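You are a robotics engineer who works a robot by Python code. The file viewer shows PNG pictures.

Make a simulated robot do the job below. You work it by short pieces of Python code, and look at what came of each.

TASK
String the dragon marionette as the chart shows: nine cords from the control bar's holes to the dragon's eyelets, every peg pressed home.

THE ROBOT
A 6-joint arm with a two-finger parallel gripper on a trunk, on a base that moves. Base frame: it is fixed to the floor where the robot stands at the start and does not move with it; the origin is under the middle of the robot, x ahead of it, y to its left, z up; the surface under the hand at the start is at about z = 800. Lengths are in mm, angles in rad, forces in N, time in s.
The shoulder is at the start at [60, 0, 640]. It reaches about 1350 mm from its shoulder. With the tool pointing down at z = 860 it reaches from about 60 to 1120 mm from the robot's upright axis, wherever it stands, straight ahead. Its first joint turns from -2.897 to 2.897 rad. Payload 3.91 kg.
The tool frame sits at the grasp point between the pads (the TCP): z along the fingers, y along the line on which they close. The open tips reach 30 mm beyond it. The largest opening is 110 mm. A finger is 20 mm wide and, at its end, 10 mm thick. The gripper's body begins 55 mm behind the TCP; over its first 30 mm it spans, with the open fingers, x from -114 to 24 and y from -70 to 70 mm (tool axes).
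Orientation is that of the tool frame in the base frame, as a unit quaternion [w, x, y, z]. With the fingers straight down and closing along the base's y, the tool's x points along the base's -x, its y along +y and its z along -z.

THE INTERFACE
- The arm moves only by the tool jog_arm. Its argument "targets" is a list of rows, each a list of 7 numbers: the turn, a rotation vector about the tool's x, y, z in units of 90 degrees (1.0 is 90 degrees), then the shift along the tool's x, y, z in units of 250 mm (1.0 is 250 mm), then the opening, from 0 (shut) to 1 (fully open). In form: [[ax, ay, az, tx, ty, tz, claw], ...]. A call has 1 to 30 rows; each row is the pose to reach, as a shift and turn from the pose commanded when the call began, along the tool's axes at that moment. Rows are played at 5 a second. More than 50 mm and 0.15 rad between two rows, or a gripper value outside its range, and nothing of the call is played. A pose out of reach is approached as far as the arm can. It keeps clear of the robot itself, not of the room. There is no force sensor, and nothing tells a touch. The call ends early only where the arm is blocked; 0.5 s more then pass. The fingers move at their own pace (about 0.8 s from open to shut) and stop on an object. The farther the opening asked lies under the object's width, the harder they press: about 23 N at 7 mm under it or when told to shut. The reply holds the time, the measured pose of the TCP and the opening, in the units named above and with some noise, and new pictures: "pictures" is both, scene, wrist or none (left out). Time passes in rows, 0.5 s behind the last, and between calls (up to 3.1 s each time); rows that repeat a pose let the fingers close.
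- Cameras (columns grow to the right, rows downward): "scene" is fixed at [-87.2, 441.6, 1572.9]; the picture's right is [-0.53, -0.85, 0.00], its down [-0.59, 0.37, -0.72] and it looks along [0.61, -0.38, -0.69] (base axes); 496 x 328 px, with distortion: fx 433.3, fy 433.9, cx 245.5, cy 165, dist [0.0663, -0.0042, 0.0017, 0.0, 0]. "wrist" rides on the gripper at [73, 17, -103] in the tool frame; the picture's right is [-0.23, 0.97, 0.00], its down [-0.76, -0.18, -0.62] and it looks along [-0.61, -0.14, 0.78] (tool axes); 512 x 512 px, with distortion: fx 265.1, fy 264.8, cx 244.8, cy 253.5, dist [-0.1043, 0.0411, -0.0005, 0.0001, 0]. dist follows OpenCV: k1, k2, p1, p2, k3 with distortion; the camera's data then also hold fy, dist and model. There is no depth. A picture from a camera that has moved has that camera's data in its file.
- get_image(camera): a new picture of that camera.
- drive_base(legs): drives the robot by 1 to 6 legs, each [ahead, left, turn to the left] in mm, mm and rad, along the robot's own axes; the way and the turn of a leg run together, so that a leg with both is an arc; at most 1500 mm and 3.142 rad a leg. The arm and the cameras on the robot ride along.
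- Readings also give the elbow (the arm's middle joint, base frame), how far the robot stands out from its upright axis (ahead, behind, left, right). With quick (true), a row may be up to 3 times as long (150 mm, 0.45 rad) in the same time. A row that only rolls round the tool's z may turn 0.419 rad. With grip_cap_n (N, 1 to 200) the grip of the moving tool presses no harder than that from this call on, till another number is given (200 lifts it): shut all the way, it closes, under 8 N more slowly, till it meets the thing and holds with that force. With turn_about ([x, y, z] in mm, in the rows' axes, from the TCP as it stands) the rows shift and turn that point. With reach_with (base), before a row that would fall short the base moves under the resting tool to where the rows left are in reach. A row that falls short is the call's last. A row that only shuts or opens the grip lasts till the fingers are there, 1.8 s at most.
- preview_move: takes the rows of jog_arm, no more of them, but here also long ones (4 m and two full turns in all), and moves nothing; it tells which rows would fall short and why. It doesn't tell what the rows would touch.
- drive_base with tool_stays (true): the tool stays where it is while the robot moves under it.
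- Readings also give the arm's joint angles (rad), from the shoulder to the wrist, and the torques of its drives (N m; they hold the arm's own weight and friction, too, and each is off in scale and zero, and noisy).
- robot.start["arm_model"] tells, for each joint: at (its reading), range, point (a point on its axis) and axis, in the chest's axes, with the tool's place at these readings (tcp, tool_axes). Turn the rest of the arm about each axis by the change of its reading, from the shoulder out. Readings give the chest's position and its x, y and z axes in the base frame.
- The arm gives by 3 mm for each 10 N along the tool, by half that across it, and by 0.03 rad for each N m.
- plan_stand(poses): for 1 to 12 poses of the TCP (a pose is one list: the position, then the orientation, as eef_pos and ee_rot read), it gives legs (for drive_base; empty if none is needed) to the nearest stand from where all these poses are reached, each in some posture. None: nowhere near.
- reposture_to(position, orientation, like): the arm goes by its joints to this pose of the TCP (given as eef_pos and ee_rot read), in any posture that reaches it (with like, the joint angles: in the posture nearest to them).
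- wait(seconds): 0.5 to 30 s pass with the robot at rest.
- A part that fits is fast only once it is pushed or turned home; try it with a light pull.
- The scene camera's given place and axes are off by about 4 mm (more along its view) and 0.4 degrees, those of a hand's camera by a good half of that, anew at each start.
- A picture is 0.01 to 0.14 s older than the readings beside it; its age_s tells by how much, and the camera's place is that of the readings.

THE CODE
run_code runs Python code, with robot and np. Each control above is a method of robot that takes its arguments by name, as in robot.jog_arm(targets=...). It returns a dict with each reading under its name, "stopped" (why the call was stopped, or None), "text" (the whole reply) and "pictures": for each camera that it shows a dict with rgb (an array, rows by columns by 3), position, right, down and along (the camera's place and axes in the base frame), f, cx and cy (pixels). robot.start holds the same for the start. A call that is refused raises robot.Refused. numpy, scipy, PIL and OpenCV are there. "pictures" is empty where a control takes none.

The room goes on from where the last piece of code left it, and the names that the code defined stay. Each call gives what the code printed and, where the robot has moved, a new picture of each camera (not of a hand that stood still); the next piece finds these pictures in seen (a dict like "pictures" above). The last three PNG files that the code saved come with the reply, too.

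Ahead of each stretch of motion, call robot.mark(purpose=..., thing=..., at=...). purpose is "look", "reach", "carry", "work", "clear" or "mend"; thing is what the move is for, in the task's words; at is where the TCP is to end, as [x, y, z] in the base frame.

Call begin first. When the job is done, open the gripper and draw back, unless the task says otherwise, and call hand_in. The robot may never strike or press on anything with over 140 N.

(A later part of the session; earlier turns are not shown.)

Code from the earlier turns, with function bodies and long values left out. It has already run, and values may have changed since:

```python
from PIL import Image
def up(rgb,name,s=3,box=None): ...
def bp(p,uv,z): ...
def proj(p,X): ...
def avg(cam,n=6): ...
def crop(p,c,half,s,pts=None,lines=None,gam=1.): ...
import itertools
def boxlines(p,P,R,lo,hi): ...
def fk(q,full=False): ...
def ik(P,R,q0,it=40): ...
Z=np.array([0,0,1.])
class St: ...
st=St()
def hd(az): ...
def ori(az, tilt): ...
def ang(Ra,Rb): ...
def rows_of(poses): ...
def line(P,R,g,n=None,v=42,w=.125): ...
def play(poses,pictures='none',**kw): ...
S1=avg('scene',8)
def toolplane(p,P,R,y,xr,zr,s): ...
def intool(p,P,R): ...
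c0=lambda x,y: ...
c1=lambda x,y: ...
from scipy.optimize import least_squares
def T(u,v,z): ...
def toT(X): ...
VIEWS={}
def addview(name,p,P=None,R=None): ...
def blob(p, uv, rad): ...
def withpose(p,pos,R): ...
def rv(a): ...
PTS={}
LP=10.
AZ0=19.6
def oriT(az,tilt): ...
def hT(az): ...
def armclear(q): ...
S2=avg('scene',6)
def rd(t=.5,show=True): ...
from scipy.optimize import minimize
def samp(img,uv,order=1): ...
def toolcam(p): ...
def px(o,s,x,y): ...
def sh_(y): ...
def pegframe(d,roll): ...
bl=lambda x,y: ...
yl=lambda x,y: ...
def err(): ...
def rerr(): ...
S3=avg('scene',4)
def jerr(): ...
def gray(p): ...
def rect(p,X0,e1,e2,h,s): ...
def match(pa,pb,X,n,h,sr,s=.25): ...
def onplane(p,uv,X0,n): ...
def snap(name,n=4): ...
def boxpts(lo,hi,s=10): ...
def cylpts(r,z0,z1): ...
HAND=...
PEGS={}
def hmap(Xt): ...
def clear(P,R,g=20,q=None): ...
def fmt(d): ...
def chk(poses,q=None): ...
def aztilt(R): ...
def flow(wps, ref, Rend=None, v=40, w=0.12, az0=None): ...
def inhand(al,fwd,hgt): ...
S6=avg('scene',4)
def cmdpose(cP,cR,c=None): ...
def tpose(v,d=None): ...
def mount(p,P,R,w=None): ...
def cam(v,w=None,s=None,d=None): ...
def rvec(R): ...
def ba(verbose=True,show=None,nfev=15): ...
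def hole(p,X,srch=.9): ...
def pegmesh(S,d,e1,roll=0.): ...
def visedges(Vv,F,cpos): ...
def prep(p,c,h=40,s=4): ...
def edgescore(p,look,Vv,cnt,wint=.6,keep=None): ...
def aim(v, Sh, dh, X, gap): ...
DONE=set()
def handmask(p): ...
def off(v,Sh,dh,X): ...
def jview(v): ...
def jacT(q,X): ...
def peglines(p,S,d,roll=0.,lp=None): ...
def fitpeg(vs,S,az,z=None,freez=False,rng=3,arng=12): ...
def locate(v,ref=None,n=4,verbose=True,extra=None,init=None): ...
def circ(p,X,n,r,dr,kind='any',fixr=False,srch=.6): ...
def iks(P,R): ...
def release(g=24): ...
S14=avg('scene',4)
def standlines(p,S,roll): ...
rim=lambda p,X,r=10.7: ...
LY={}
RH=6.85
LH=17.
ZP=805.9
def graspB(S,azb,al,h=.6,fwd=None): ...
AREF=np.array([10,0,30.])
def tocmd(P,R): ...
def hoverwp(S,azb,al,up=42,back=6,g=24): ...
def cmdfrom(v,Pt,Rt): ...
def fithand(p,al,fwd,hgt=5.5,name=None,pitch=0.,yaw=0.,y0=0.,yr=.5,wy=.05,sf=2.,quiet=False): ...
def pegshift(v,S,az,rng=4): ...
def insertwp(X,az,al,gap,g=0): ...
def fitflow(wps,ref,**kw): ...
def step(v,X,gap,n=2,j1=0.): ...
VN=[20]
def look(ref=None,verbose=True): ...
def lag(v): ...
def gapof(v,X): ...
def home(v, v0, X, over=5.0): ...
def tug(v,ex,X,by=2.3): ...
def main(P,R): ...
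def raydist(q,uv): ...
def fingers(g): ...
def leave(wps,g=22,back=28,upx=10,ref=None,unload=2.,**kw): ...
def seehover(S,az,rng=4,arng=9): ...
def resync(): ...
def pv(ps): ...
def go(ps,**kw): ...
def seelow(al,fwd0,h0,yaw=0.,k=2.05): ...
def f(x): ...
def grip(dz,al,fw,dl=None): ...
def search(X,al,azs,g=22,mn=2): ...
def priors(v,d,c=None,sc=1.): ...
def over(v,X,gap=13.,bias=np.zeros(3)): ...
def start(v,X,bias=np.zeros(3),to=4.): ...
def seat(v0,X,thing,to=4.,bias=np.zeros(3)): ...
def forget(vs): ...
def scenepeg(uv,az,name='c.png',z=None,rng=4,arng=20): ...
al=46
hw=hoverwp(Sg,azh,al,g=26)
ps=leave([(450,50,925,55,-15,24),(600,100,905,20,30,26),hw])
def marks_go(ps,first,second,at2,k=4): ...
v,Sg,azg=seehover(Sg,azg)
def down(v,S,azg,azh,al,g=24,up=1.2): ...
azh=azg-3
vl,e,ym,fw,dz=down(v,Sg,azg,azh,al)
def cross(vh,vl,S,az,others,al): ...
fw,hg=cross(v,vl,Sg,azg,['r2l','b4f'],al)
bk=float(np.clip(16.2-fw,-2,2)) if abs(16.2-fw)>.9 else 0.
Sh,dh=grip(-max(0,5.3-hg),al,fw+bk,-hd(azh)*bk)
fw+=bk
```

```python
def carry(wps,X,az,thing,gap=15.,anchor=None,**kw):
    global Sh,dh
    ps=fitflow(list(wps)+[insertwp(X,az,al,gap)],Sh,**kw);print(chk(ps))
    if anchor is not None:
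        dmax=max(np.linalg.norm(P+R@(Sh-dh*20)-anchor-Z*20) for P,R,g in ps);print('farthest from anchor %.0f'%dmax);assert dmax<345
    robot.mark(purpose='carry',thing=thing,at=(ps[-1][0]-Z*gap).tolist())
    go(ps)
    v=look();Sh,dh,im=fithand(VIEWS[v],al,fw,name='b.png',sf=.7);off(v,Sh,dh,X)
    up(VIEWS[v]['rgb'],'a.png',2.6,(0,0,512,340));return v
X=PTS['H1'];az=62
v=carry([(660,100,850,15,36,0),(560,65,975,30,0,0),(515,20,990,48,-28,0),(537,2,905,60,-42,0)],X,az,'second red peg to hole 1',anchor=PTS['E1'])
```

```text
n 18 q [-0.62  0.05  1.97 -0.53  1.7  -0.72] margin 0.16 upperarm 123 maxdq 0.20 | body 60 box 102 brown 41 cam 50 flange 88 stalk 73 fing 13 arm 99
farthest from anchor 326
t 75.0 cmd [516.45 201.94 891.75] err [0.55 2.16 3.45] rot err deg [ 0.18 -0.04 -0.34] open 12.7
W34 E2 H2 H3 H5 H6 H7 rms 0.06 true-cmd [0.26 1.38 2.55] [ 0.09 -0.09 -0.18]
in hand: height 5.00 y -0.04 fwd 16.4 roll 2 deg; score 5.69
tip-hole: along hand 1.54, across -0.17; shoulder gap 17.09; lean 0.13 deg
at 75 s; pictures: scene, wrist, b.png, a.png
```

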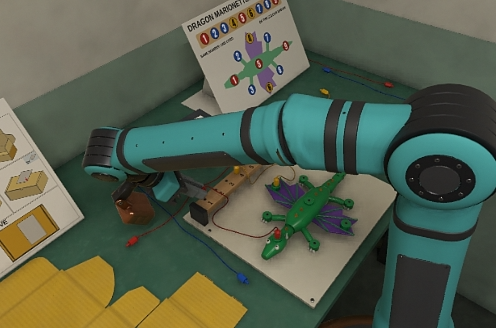

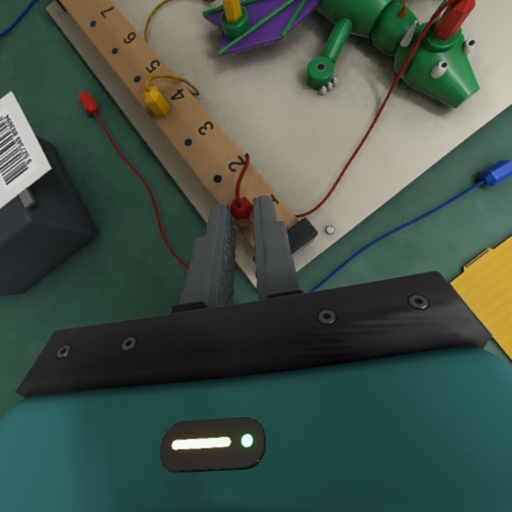

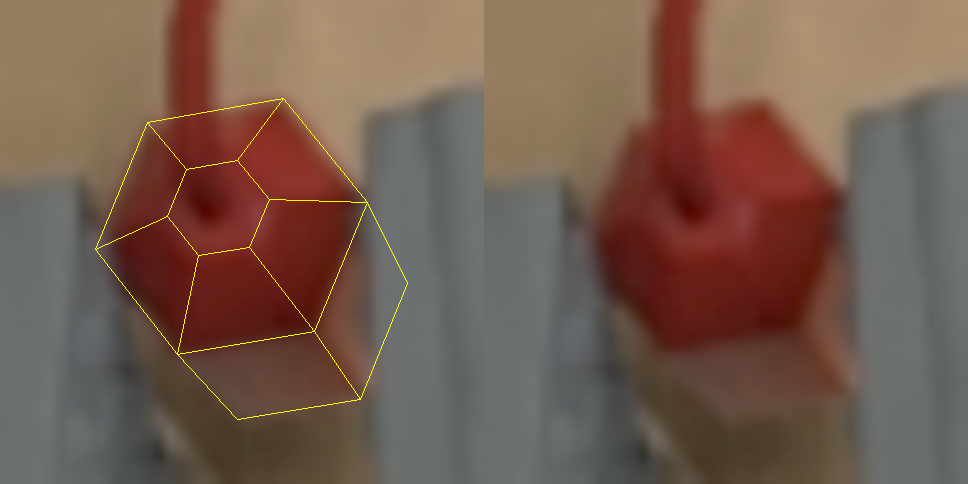

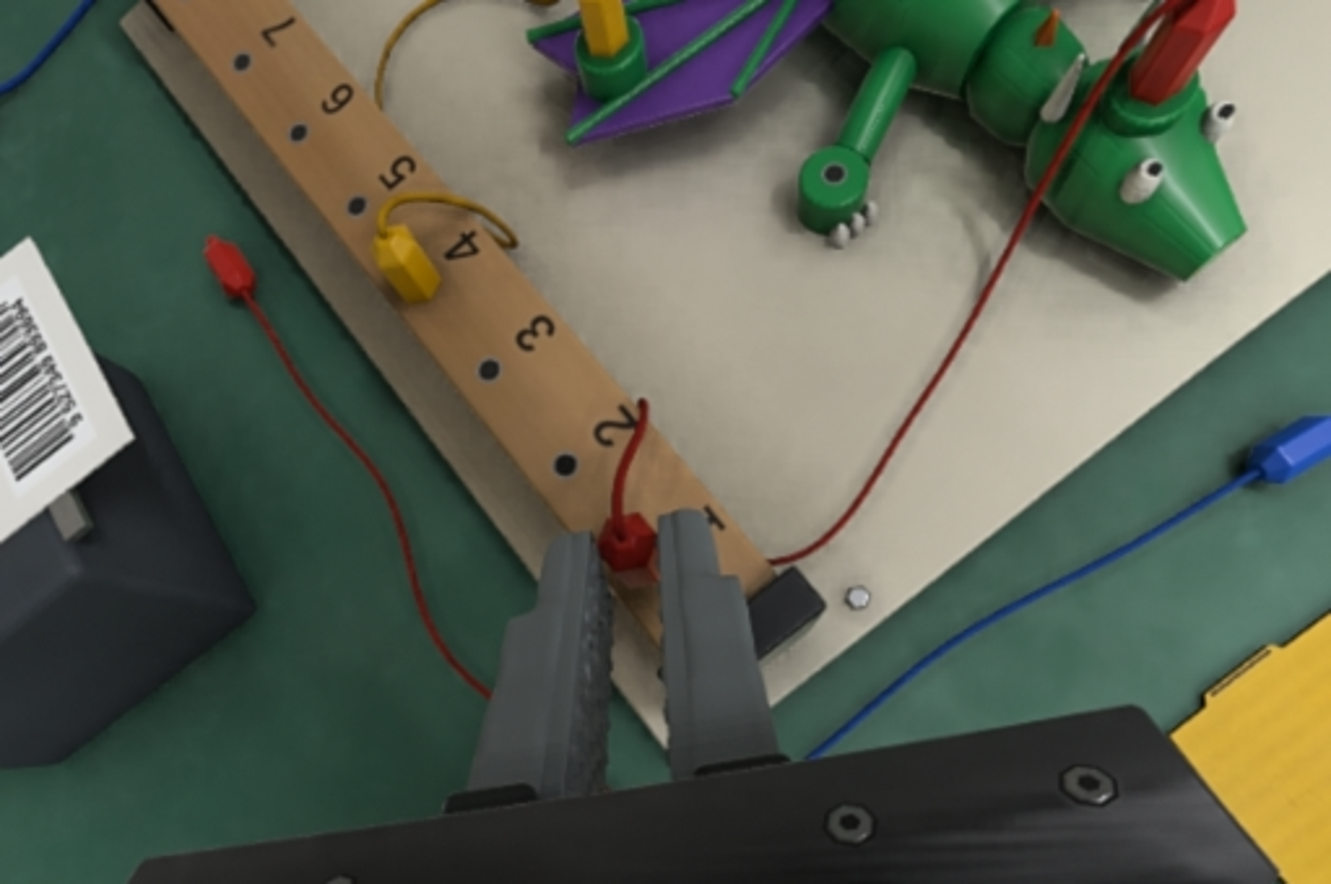

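```python
def centre(v,X,gap=12.2):
    dl=step(v,X,gap);go([(st.P+dl*[.8,.8,.5],st.R,0),(st.P+dl,st.R,0)]);v2=look();o=off(v2,Sh,dh,X);return v2,np.hypot(*o[:2])
def finish(v,X,thing):
    n0=VN[0];P,R=tpose(v);o=np.hypot(*(P+R@(Sh+dh*LP)-X)[:2])
    if o>1.0 or gapof(v,X)>16: v,o=centre(v,X)
    if o>1.6: v,o=centre(v,X,11.8)
    n1=VN[0];v,ok=seat(v,X,thing);forget(['W%d'%i for i in range(n1,VN[0])]);print('seated' if ok else 'CHECK');return v,ok
v,ok=finish(v,X,'press the red peg into hole 1')
```

```text
step [-0.4  -1.5  -4.89] dq [ 1.67  1.02  8.35 -0.27 -8.85  3.44]
t 76.2 cmd [516.05 200.45 886.86] err [0.75 1.75 2.54] rot err deg [ 0.18 -0.04 -0.34] open 12.7
W35 E2 H2 H3 H5 H6 H7 rms 0.03 true-cmd [0.85 1.32 2.07] [ 0.12 -0.1  -0.2 ]
tip-hole: along hand 0.06, across -0.58; shoulder gap 11.71; lean 0.16 deg
step [-0.58  0.03 -7.71] dq [ -0.62   4.14  10.33   1.17 -12.22   7.82]
t 77.2 cmd [515.47 200.48 879.15] err [0.83 0.02 4.75] rot err deg [-0.01 -0.15 -0.2 ] open 12.7
W36 E2 H2 H3 H5 H6 H7 rms 0.05 true-cmd [1.37 0.62 3.97] [-0.02 -0.09 -0.18]
tip-hole: along hand -0.72, across -0.63; shoulder gap 5.95; lean 0.03 deg
extra lag 1.95 [-0.7, -21.68, -1.21, -15.07, -0.28, -0.17, -0.2]
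in hand: height 4.90 y -0.09 fwd 16.7 roll 2 deg; score 4.92
t 78.3 cmd [515.47 200.48 870.15] err [1.83 1.52 8.25] rot err deg [-0.53  0.16 -0.4 ] open 13.0
W37 E2 H2 H3 H5 H6 H7 rms 0.04 true-cmd [1.3  1.58 7.17] [-0.59  0.1  -0.32]
tip-hole: along hand -0.20, across -0.27; shoulder gap 0.40; lean 0.58 deg
pressed: extra lag 5.40 [1.58, -15.71, -0.91, -11.33, 0.47, -2.66, -0.22]
in hand: height 4.92 y -0.14 fwd 16.6 roll -0 deg; score 4.79
t 79.0 cmd [515.47 200.48 878.15] err [1.63 1.22 0.55] rot err deg [ 0.22  0.04 -0.11] open 12.8
W38 E2 H2 H3 H5 H6 rms 0.04 true-cmd [ 0.97  1.28 -0.52] [ 0.19 -0.02 -0.1 ]
pull: hand rose -0.02 of 2.6 [-0.23, -26.17, -1.72, -18.79, -1.38, 1.3, -0.27]
seated
at 79 s; pictures: scene, wrist, b.png
```

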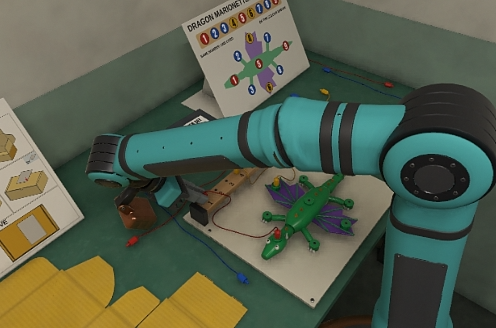

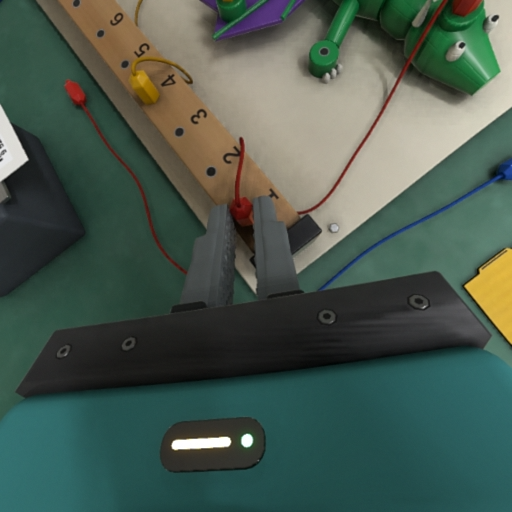

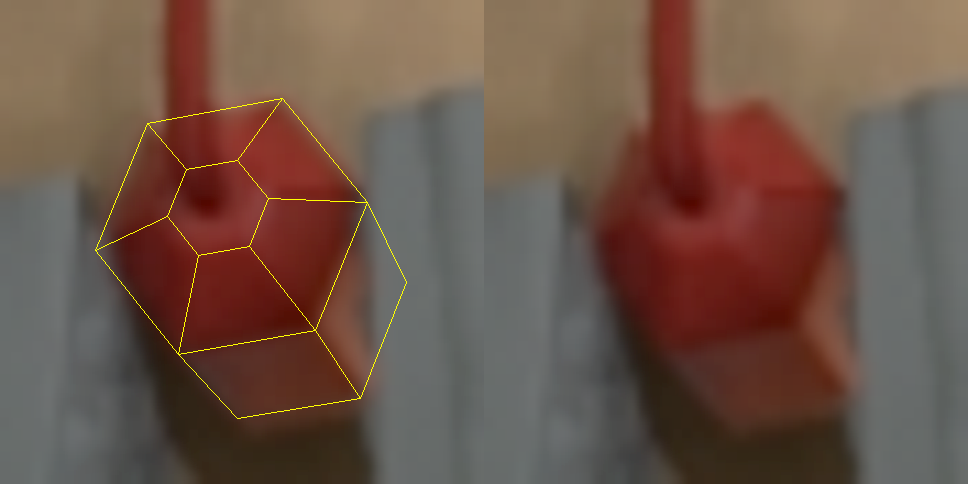

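```python
DONE.add('H1');PEGS['h1']=(543.3,-3.4,868,7)
Sn=avg('scene',6)
sv=[(S2,*tpose('W2')),(S3,VIEWS['W3']['P'],VIEWS['W3']['R']),(S6,*tpose('W6')),(S14,*tpose('W14')),(Sn,st.mP,st.mR),(S1,*tpose('W1'))]
def brownmask(p,P,R):
    c=cam(p);u=proj(c,P+R@[-97,-15,-68]);im,o=crop(c,u,(26,26),1);f=im.astype(float)
    m=(f[...,0]>f[...,1]*1.18+4)&(f[...,0]>f[...,2]*1.35)&(f[...,0]<f[...,1]*2.3+10);return c,u,o,m
def bcorn(x):
    cs=np.array(list(itertools.product([-1,1],repeat=3)))*x[3:6];return x[:3]+cs@rv([0,0,x[6]]).T
def show(x):
    ims=[]
    for p,P,R in sv:
        c=cam(p);u=proj(c,P+R@[-97,-15,-68]);Q=rv([0,0,x[6]])
        ims.append(crop(c,u,(28,28),9,lines=boxlines(c,P+R@x[:3],R@Q,-x[3:6],x[3:6]),gam=.6)[0])
    Image.fromarray(np.vstack([np.hstack(ims[:3]),np.hstack(ims[3:])])).save('a.png')
show(np.array([-99,-10,-68,15,28,28,0.]))
```

```text
at 79 s; pictures: a.png
```

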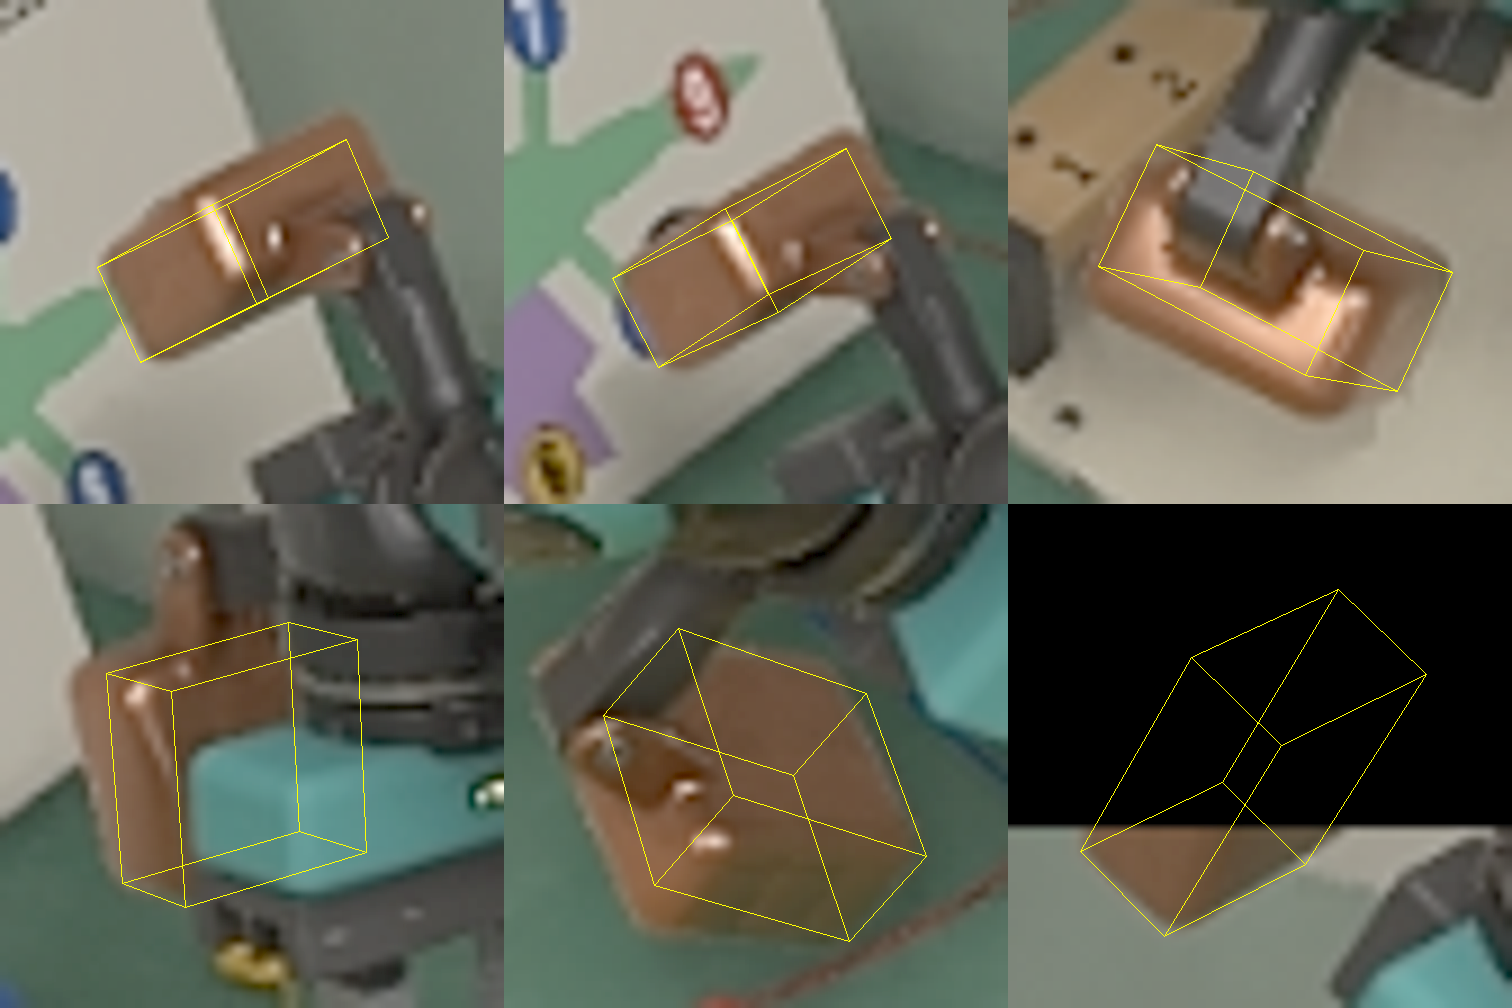

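```python
b_=boxpts([-115,-42,-100],[-80,24,-40],7);b_[:,0]-=(-40-b_[:,2])*.18*(b_[:,0]<-90);HAND['brown']=np.vstack([b_,boxpts([-112,-22,-135],[-45,6,-100],8)])
def search(n,al,azs,g=22,mn=4):
    X=PTS[n];out=[]
    for az in azs:
        R=oriT(az,al-90);P=X-R@inhand(al,2.4+20*np.cos(np.radians(al)),5.4)[0];cl=clear(P,R,g)
        Xt=toT(P+fingers(g)@R.T);fp=min([99]+[np.where(np.hypot(Xt[:,0]-a,Xt[:,1]-b)<r_+3,Xt[:,2]-z,99).min() for a,b,z,r_ in PEGS.values()])
        m=min(v for k,v in cl.items() if k!='fing')
        if m>mn and fp>0: out.append('%d(%d)'%(az,m))
    print(n,al,' '.join(out))
for n,a_ in[('H5',46),('H5',50),('E5',46),('H2',48),('H3',48),('E2',53),('E3',53),('E6',48),('H6',48),('E7',53),('E8',53),('E9',52)]: search(n,a_,range(-170,180,10))
Sg,azg=LY['r2l'];print(toT(Sg),azg-AZ0)
for a_ in(44,46):
    P,R=graspB(Sg,azg,a_);m=main(P,R);print(m,fmt(clear(P,R,24,np.insert(m[0],2,0))))
```

```text
H5 46 -130(4) -120(20) -60(18) -50(18)
H5 50 -140(8) -130(12) -120(28) -60(23) -50(23) 70(10) 150(8)
E5 46 -170(4) -130(19) -120(22) -110(24) -60(22) -50(22) -40(9) -10(4) 30(5) 40(14) 50(24) 60(24) 130(22) 140(24) 150(19) 160(4) 170(4)
H2 48 0(31) 10(31) 20(31) 30(31) 70(31) 80(31) 90(31) 100(31) 110(31) 150(14) 160(9)
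H3 48 20(31) 30(31) 40(31) 50(31) 60(31) 130(24) 140(24) 150(14) 160(4) 170(4)
E2 53 70(9) 80(16) 90(16) 160(6)
E3 53 -170(48) -160(33) -150(24) -140(16) 100(16) 110(13) 120(9) 130(9) 140(13) 150(16) 160(29) 170(60)
E6 48 -170(91) -160(88) -150(81) -140(46) -130(23) -120(16) -110(16) -100(16) -90(16) -80(16) -70(16) 90(16) 100(16) 110(16) 120(16) 130(23) 140(32) 150(84) 160(88) 170(91)
H6 48 -150(8) -140(17) -130(24) -120(24) -60(24) -50(31) -40(27) 70(7) 130(4)
E7 53 -150(9) -100(4) -90(16) -80(13) -70(9)
E8 53 -170(60) -160(37) -150(24) -140(16) -130(9) -120(9) -110(9) -100(9) -90(16) -80(13) -30(8) -20(9) 150(16) 160(29) 170(48)
E9 52 -170(10) -160(10) -150(10) -140(10) -130(17) -120(17) -110(17) -100(17) -90(17) -80(17) -70(17) -60(17) -50(17) -40(17) -30(10) 160(10) 170(10)
[612.55 163.56 805.92] 85.90895788085464
(array([-0.36,  0.02,  2.12,  0.88,  1.12, -1.94]), 0.45) body 48 box 90 brown 113 cam 33 flange 78 stalk 59 fing 1 arm 77
(array([-0.35,  0.02,  2.13,  0.92,  1.13, -1.97]), 0.44) body 45 box 88 brown 114 cam 28 flange 71 stalk 54 fing 1 arm 72
at 79 s; pictures: none, as the robot has not moved
```

```python
al=46;azh=azg+1
hw=hoverwp(Sg,azh,al,g=26)
ps=leave([(590,90,935,75,0,25),(607,140,895,85,35,26),hw]);print(chk(ps[2:]))
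r=marks_go(ps,'the peg in hole 1','outer peg of the red cord behind the bar',graspB(Sg,azh,al)[0])
v,Sg,azg=seehover(Sg,azg)
```

```text
n 16 q [-0.34 -0.    2.07  0.88  1.2  -1.92] margin 0.26 upperarm 121 maxdq 0.14 | body 74 box 101 brown 39 cam 69 flange 114 stalk 95 fing 8 arm 115
t 83.2 cmd [532.63 324.2  869.15] err [1.67 1.5  2.35] rot err deg [ 0.28  0.   -0.18] open 25.6
W39 peg [611.79 163.78 805.92] az 87.7 shift [-0.76  0.22  0.  ]
at 83 s; pictures: scene, wrist, b.png
```

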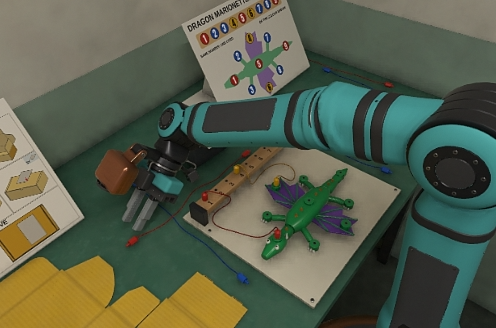

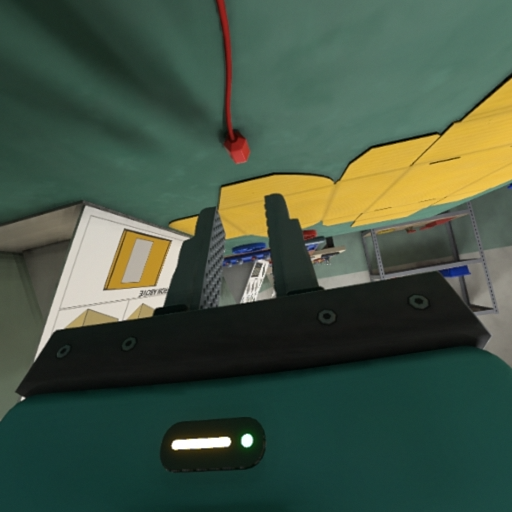

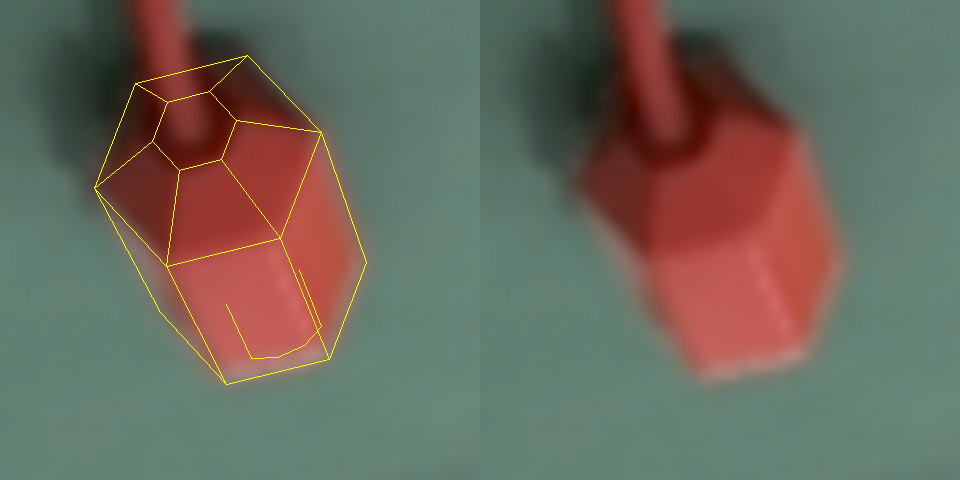

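```python
def pick(v,Sg,azg,azh,others=(),g=24):
    global Sh,dh,fw
    vl,e,ym,fe,dz=down(v,Sg,azg,azh,al,g=g);f0=2.4+20*np.cos(np.radians(al))
    if others: fw,hg=cross(v,vl,Sg,azg,list(others),al)
    else: fw=f0+(fe-f0)*.5;hg=5.4+dz*.8
    Image.open('b.png').save('c.png')
    if abs(ym)>3.5 or not(1.5<hg<7.3) or abs(fw-f0)>4: print('CHECK before closing');return False
    bk=float(np.clip(f0-fw,-2.5,2.5)) if abs(f0-fw)>1.1 else 0.
    Sh,dh=grip(-max(0,5.3-hg),al,fw+bk,-hd(azh)*bk+(st.R[:,1]*ym if abs(ym)>2 else 0));fw+=bk
    return 11<st.last['opening']<14
print(pick(v,Sg,azg,azg))
```

```text
n 4 q [-0.35  0.03  2.12  0.9   1.15 -1.98] margin 0.45 upperarm 125 maxdq 0.02 | body 45 box 88 brown 113 cam 29 flange 73 stalk 54 fing 0 arm 78
t 84.7 cmd [529.2  329.09 828.17] err [-0.5   1.81  2.83] rot err deg [ 0.11 -0.23  0.01] open 24.6
in hand: height 4.30 y -1.61 fwd 16.3 roll -1 deg; score 5.95
hand higher than planned by -0.18; fwd est 16.0; mid y -1.61
t 85.4 cmd [529.2  329.09 827.46] err [-0.8   2.01  3.44] rot err deg [-0.01 -0.14 -0.04] open 12.8
in hand: height 4.59 y 0.19 fwd 16.4 roll 5 deg; score 5.72
True
at 85 s; pictures: scene, wrist, c.png, b.png
```

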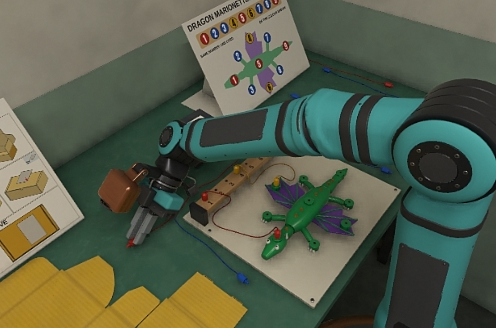

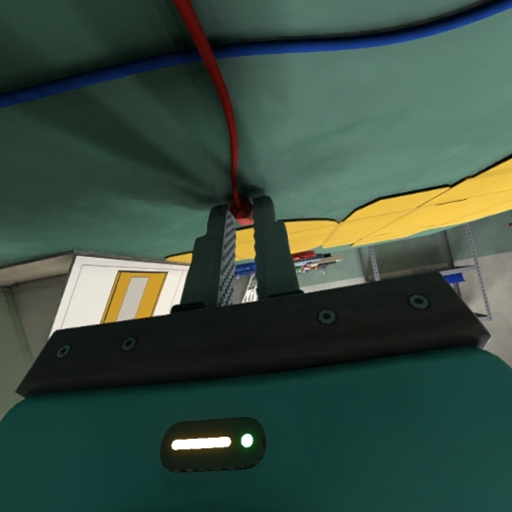

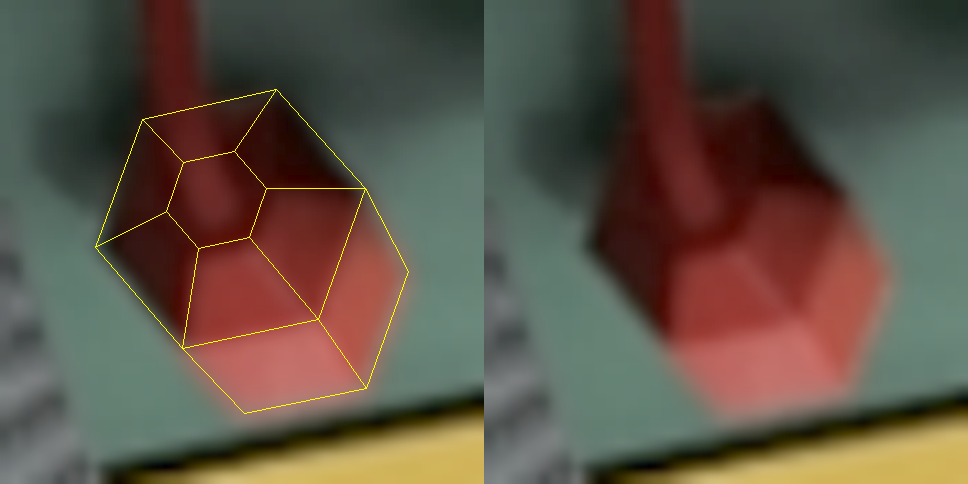

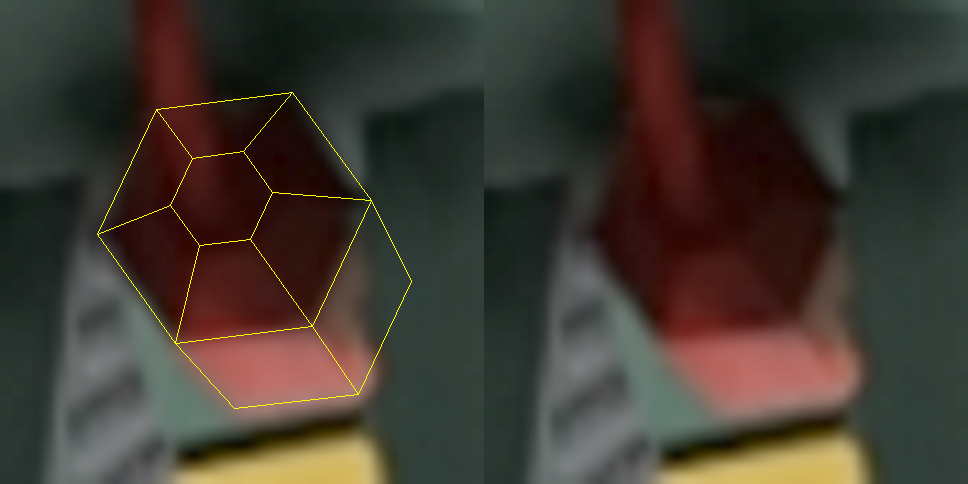

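```python
X=PTS['H5'];az=-55
wps=[(610,178,850,84,38,0),(603,232,1062,40,5,0),(635,110,1050,-15,-12,0),(600,-80,965,-45,-32,0),(548,-147,900,-55,-43,0)]
ps=fitflow(wps+[insertwp(X,az,al,15)],Sh);print(chk(ps),pv(ps))
```

```text
n 29 q [0.09 0.13 1.86 0.37 1.82 0.49] margin 0.12 upperarm 110 maxdq 0.21 | body 33 box 100 brown 34 cam 48 flange 92 stalk 74 fing 14 arm 90 every row is in reach
at 85 s; pictures: scene, wrist
```

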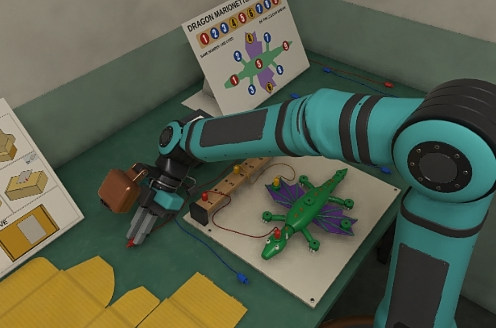

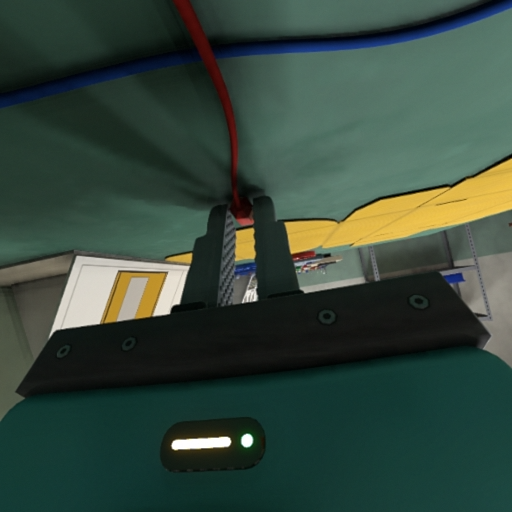

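```python
def side(poses,m=8):
    cl={}
    for P,R,g in poses:
        for a in range(0,360,45):
            for k,v_ in clear(P+hd(a)*m,R,max(g*110,13)).items():
                if k!='fing': cl[k]=min(cl.get(k,999),v_)
    return cl
fin=[(ps[-1][0]-Z*16,ps[-1][1],0.2)]
print(fmt(side(ps[-10:]+fin)))
for a_ in(-50,-53,-56,-59):
    R=oriT(a_,al-90);print(a_,[fmt({k:v_ for k,v_ in side([(X-R@Sh,R,.2)],m).items() if v_<20}) for m in(5,10,15)])
```

```text
body 17 box 80 brown 23 cam 154 flange 81 stalk 199
-50 ['body 19', 'body 19', 'body 15 box 19 brown -58']
-53 ['body 19', 'body 19', 'body 15']
-56 ['body 19', 'body 19', 'body 19 brown -1']
-59 ['body 19 brown 4', 'body 19 brown -1', 'body 19 brown -11']
at 85 s; pictures: none, as the robot has not moved
```

```python
az=-53;wps[-1]=(548,-147,900,-53,-43,0)
v=carry(wps,X,az,'red peg to hole 5')
Sn=avg('scene',4);up(Sn['rgb'],'c.png',5,(90,110,330,260))
```

```text
n 29 q [0.08 0.13 1.86 0.35 1.83 0.47] margin 0.12 upperarm 110 maxdq 0.21 | body 33 box 101 brown 35 cam 48 flange 92 stalk 74 fing 14 arm 90
t 92.7 cmd [581.41  26.61 892.3 ] err [1.69 1.29 2.3 ] rot err deg [0.09 0.11 0.04] open 12.8
W42 E2 E5 E7 H2 H3 E3 rms 0.05 true-cmd [3.32 0.81 1.24] [ 0.06 -0.06  0.05]
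in hand: height 4.88 y 0.48 fwd 15.6 roll 5 deg; score 6.08
tip-hole: along hand 2.62, across 2.83; shoulder gap 16.99; lean 0.10 deg
at 93 s; pictures: scene, wrist, b.png, a.png, c.png
```

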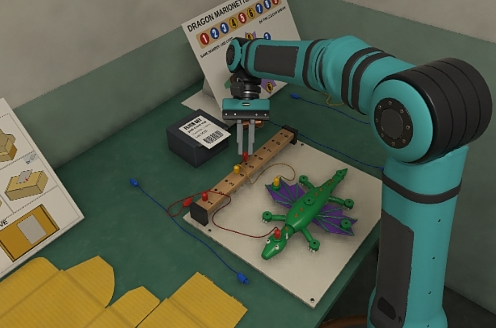

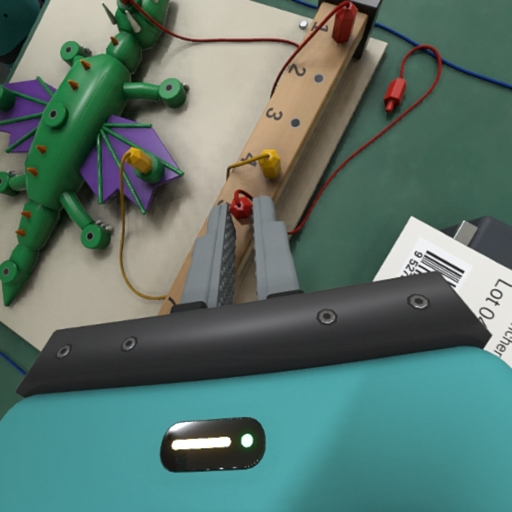

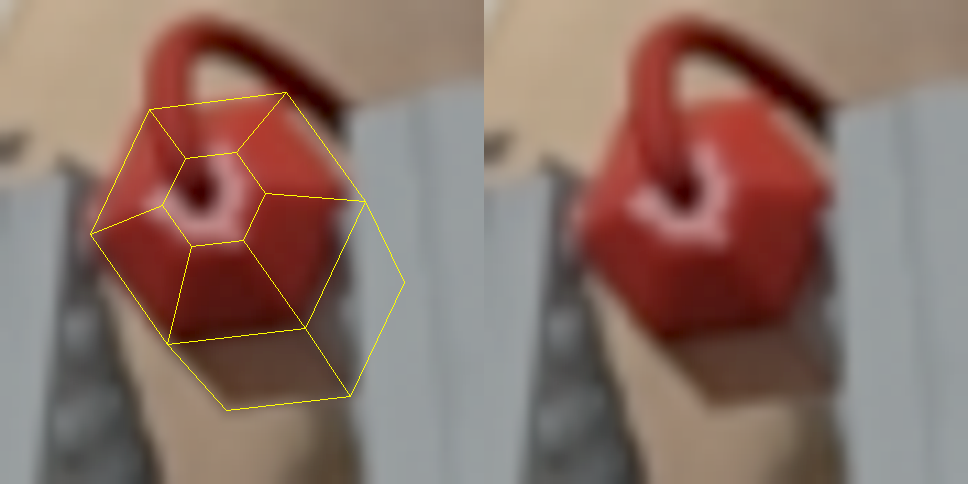

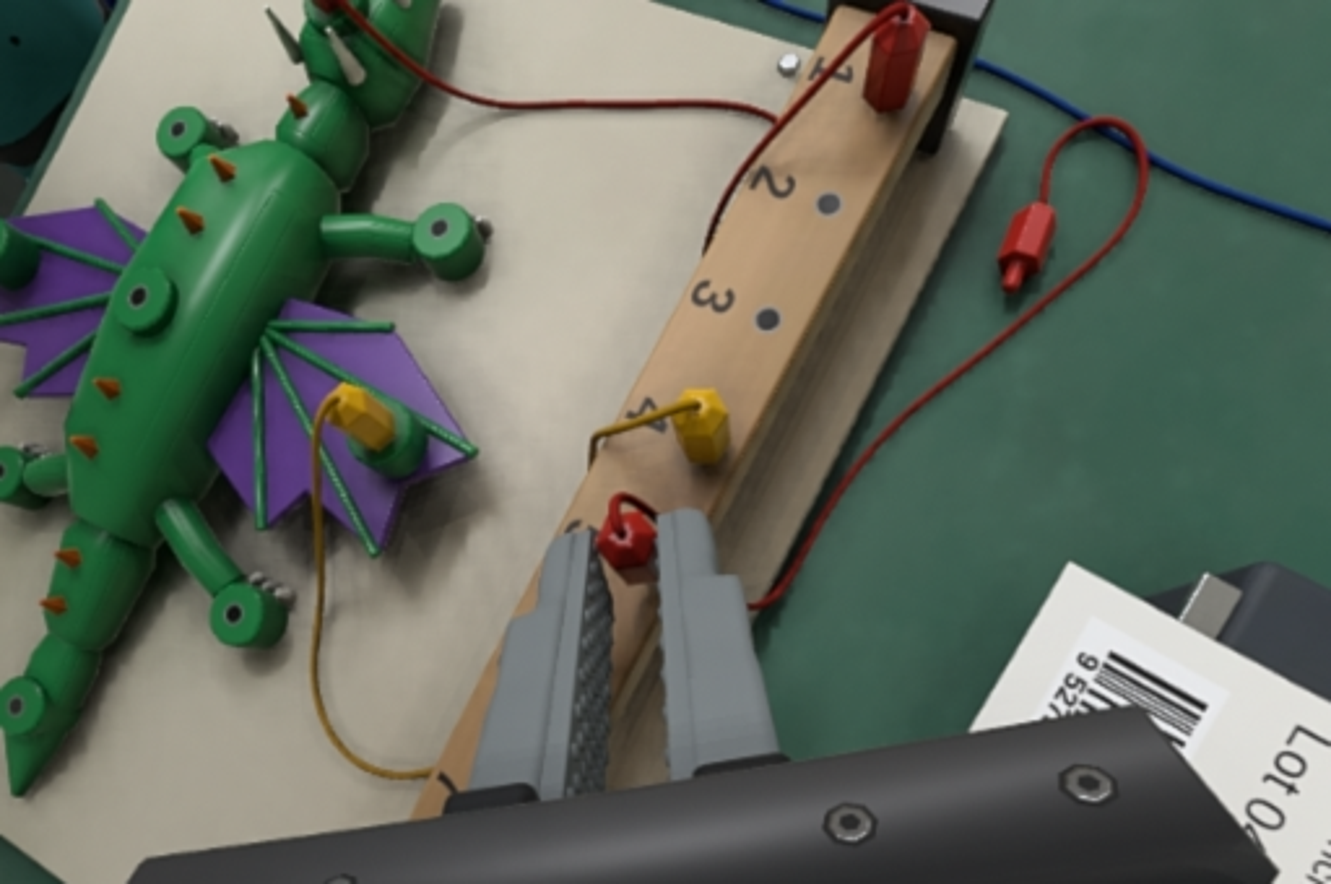

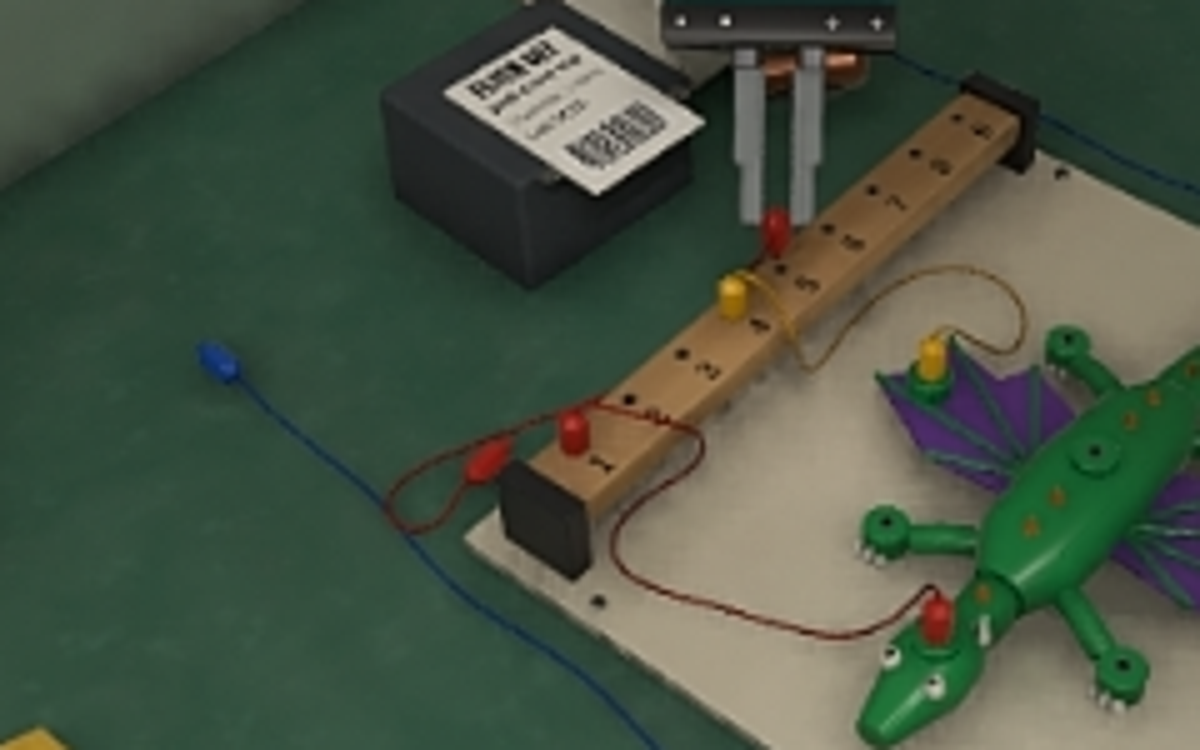

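```python
def fithand(p,al,fwd,hgt=5.3,name=None,pitch=0.,yaw=0.,y0=-.15,yr=.5,wy=.15,sf=None,quiet=False):
    global RH
    tc=mount(p,np.zeros(3),np.eye(3));S0_,d0,n0=inhand(al,fwd,hgt);Y=np.array([0,1.,0])
    look_=prep(p,proj(tc,S0_-d0*12));g=p['g'];RH0=RH
    fa,fb=proj(tc,[10,g/2,30.]),proj(tc,[10,g/2,0.]);fn=np.array([fb[1]-fa[1],fa[0]-fb[0]]);fn/=np.hypot(*fn)
    keep=lambda P:np.clip(-((P-fa)@fn)*np.sign(fn[0])-1.2,0,1)
    Q=rv(Y*np.radians(pitch)+n0*np.radians(yaw));d=Q@d0
    def pose(x):
        rear=S0_-d0*LH+n0*x[0]+Y*(x[1]+y0)
        return rear+d*LH,d,Q@Y,x[2]/7
    def mesh(x):
        global RH
        RH=6.65+x[3]*.5;m=pegmesh(*pose(x));RH=RH0;return m
    def sc(x):
        Vv,F=mesh(x);cnt=visedges(Vv,F,tc['position'])
        Wt,gr=edgescore(tc,look_,Vv,{k:v for k,v in cnt.items() if k[0]>=6},keep=keep,wint=.8)
        return -(Wt*np.sqrt(gr+3)).sum()/Wt.sum()+wy*x[1]**2+.08*x[3]**2
    best=None
    st0=sorted([np.array([a,b,r_,0]) for a in np.arange(-2.5,2.6,.5) for b in np.arange(-yr,yr+.1,.5) for r_ in((-2.4,-1.2,0,1.2,2.4,3.6) if g<16 else (0,))],key=sc)[:3]
    for x0 in st0:
        r=minimize(sc,x0,method='Nelder-Mead',options=dict(xatol=.01,fatol=1e-4,maxfev=300,initial_simplex=[x0]+list(x0+np.eye(4)*.3)))
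        if best is None or r.fun<best.fun: best=r
    x=best.x;S,d,e1,roll=pose(x);Vv,F=mesh(x);uv=proj(tc,Vv)
    c=proj(tc,S-d0*12)
    im=np.hstack([crop(p,c,(22,22),9,lines=[(uv[a],uv[b]) for a,b in visedges(Vv,F,tc['position'])],gam=.7)[0],crop(p,c,(22,22),9,gam=.7)[0]])
    if name: Image.fromarray(im).save(name)
    rel=S-AREF
    if not quiet: print('in hand: height %.2f y %.2f fwd %.1f roll %.0f size %.2f; score %.2f'%(rel@n0,rel[1],rel@d0,np.degrees(x[2]/7),6.65+x[3]*.5,-best.fun))
    return S,d,im
for vv,a_,f_ in[('W8',50,17.4),('W18',50,16.2),('W27',47,17),('W34',46,16.1)]: _=fithand(VIEWS[vv],a_,f_)
Sh,dh,im=fithand(VIEWS[v],al,fw,name='a.png');off(v,Sh,dh,X)
c=cam(v);S2_,a2=fitpeg([v],bp(c,(391,103),ZP),-90+AZ0,rng=3,arng=15);LY['r2r']=(S2_,a2);print(toT(S2_),a2-AZ0)
Image.fromarray(np.hstack([crop(c,proj(c,S2_-hd(a2)*6),(24,24),9,lines=l,gam=.7)[0] for l in(peglines(c,S2_,hd(a2)),None)])).save('c.png')
v,ok=finish(v,X,'press the red peg into hole 5')
```

```text
in hand: height 5.73 y -0.33 fwd 17.4 roll -1 size 6.95; score 5.41
in hand: height 4.92 y -0.31 fwd 16.2 roll 1 size 6.67; score 4.66
in hand: height 6.16 y 0.51 fwd 17.0 roll -1 size 6.92; score 5.27
in hand: height 5.06 y -0.09 fwd 16.1 roll 0 size 6.71; score 5.69
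in hand: height 4.74 y 0.39 fwd 16.2 roll 0 size 6.94; score 6.04
tip-hole: along hand 2.47, across 2.74; shoulder gap 16.49; lean 0.10 deg
[597.55  -5.23 805.9 ] -83.34395757881515
step [-3.57 -0.93 -4.29] dq [ 1.88 -3.11 12.13 -2.04 -7.89 -4.87]
t 93.5 cmd [577.84  25.68 888.01] err [1.96 1.12 1.99] rot err deg [-0.01  0.14  0.08] open 12.8
W43 E2 E5 E7 E9 H2 H3 E3 rms 0.15 true-cmd [2.33 0.14 1.45] [-0.01  0.08  0.11]
tip-hole: along hand -0.52, across -1.23; shoulder gap 12.45; lean 0.15 deg
step [ 1.11  0.74 -8.45] dq [ -1.3    6.7    8.07  -0.44 -14.29  -4.06]
t 94.4 cmd [578.95  26.42 879.56] err [1.15 0.08 4.04] rot err deg [0.16 0.35 0.04] open 12.8
W44 E2 E5 E7 H2 H3 E3 rms 0.06 true-cmd [ 2.83 -0.05  3.77] [0.12 0.21 0.1 ]
tip-hole: along hand 0.38, across 0.15; shoulder gap 6.39; lean 0.32 deg
extra lag 2.39 [-1.25, -26.21, -1.38, -15.42, 0.01, -0.14, -0.3]
in hand: height 4.82 y 0.10 fwd 16.2 roll 2 size 6.72; score 5.99
t 95.3 cmd [578.95  26.42 870.56] err [2.75 0.38 8.24] rot err deg [ 0.37  0.29 -0.05] open 12.8
W45 E2 E5 E7 H2 H3 E3 rms 0.06 true-cmd [ 2.77 -0.04  7.72] [ 0.37  0.2  -0.03]
tip-hole: along hand 0.22, across 0.33; shoulder gap 1.41; lean 0.49 deg
pressed: extra lag 6.41 [-0.87, -23.19, -0.89, -9.96, -1.07, -0.67, -0.24]
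in hand: height 4.76 y 0.10 fwd 16.2 roll 3 size 6.74; score 5.84
t 95.9 cmd [578.95  26.42 879.57] err [ 2.45  0.68 -0.47] rot err deg [ 0.16 -0.02 -0.01] open 12.8
W46 E2 E5 E7 H2 H3 E3 rms 0.04 true-cmd [ 2.55  0.15 -0.99] [ 0.09 -0.14 -0.04]
pull: hand rose 0.11 of 2.6 [0.73, -31.85, -1.19, -17.83, -0.11, 2.75, -0.25]
seated
at 96 s; pictures: scene, wrist, a.png, c.png, b.png
```

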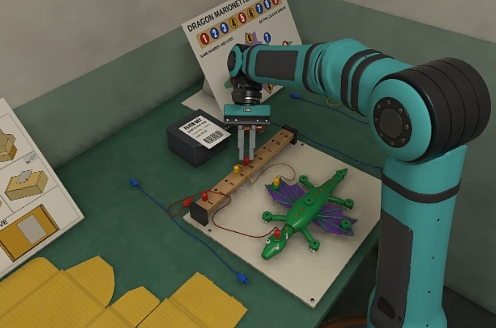

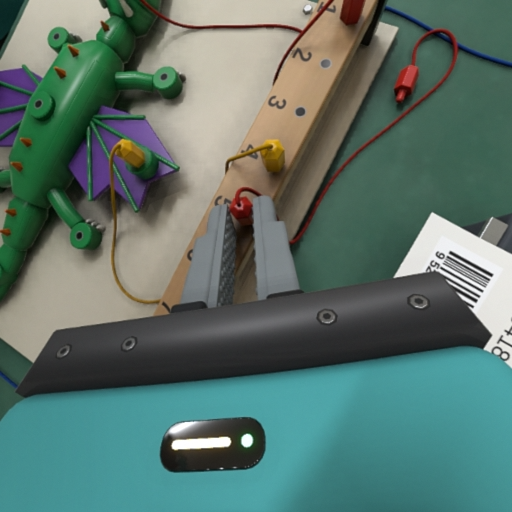

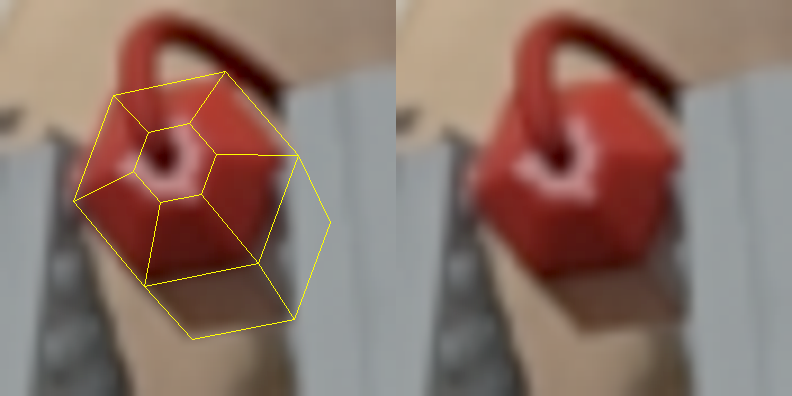

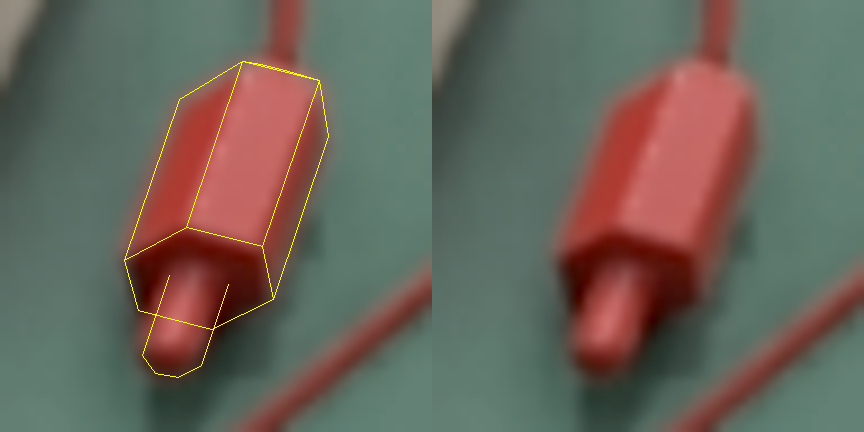

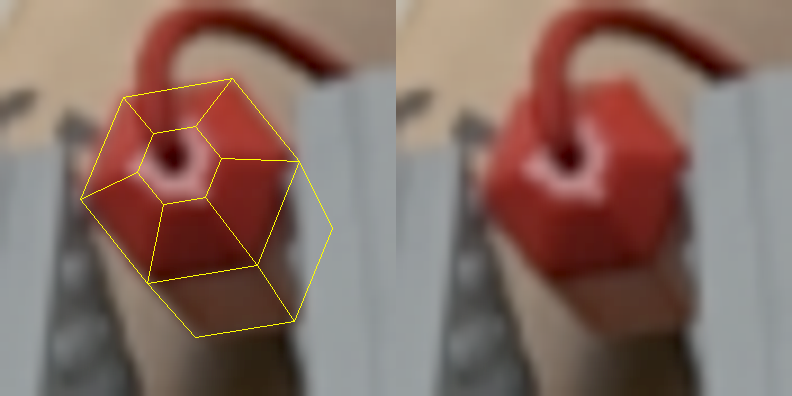

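```python
DONE.add('H5');PEGS['h5']=(542.5,-151.2,868,7)
Sg,azg=LY['r2r'];al=46;azh=azg-4
P,R=graspB(Sg,azh,al);print(main(P,R),fmt(clear(P,R,22)),fmt(side([(P,R,.2)])))
hw=hoverwp(Sg,azh,al,g=24)
ps=leave([(585,-120,965,-62,-20,24),(598,-10,935,-82,25,24),hw],back=22,upx=16);print(chk(ps[2:]),fmt(side(ps[2:])))
r=marks_go(ps,'the peg in hole 5','second peg of red cord 5',graspB(Sg,azh,al)[0])
v,Sg,azg=seehover(Sg,azg)
def flush(v,ns,name='a.png',h=22,s=9):
    c=cam(v);ims=[]
    for n in ns:
        X=PTS[n];uv=proj(c,X+Z*9);ims.append(np.vstack([crop(c,uv,(h,h),s,lines=l,gam=.7)[0] for l in(standlines(c,X,0),None)]))
    Image.fromarray(np.hstack(ims)).save(name)
flush(v,['H4','H5','E4'])
```

```text
(array([-0.69,  0.06,  2.09, -0.78,  1.37,  2.18]), 0.48) body 45 box 88 brown 66 cam 32 flange 73 stalk 54 fing -6 body 29 box 81 brown 46 cam 32 flange 73 stalk 54
n 17 q [-0.7   0.03  2.04 -0.76  1.43  2.13] margin 0.13 upperarm 109 maxdq 0.15 | body 32 box 102 brown 40 cam 72 flange 102 stalk 95 fing 3 arm 150 body 32 box 88 brown 40 cam 72 flange 80 stalk 95
t 100.9 cmd [550.77 229.77 869.25] err [4.33 2.73 2.35] rot err deg [-0.05 -0.13  0.2 ] open 23.8
W47 peg [596.98  -7.32 805.9 ] az -86.3 shift [-0.57 -2.09  0.  ]
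at 101 s; pictures: scene, wrist, b.png, a.png
```

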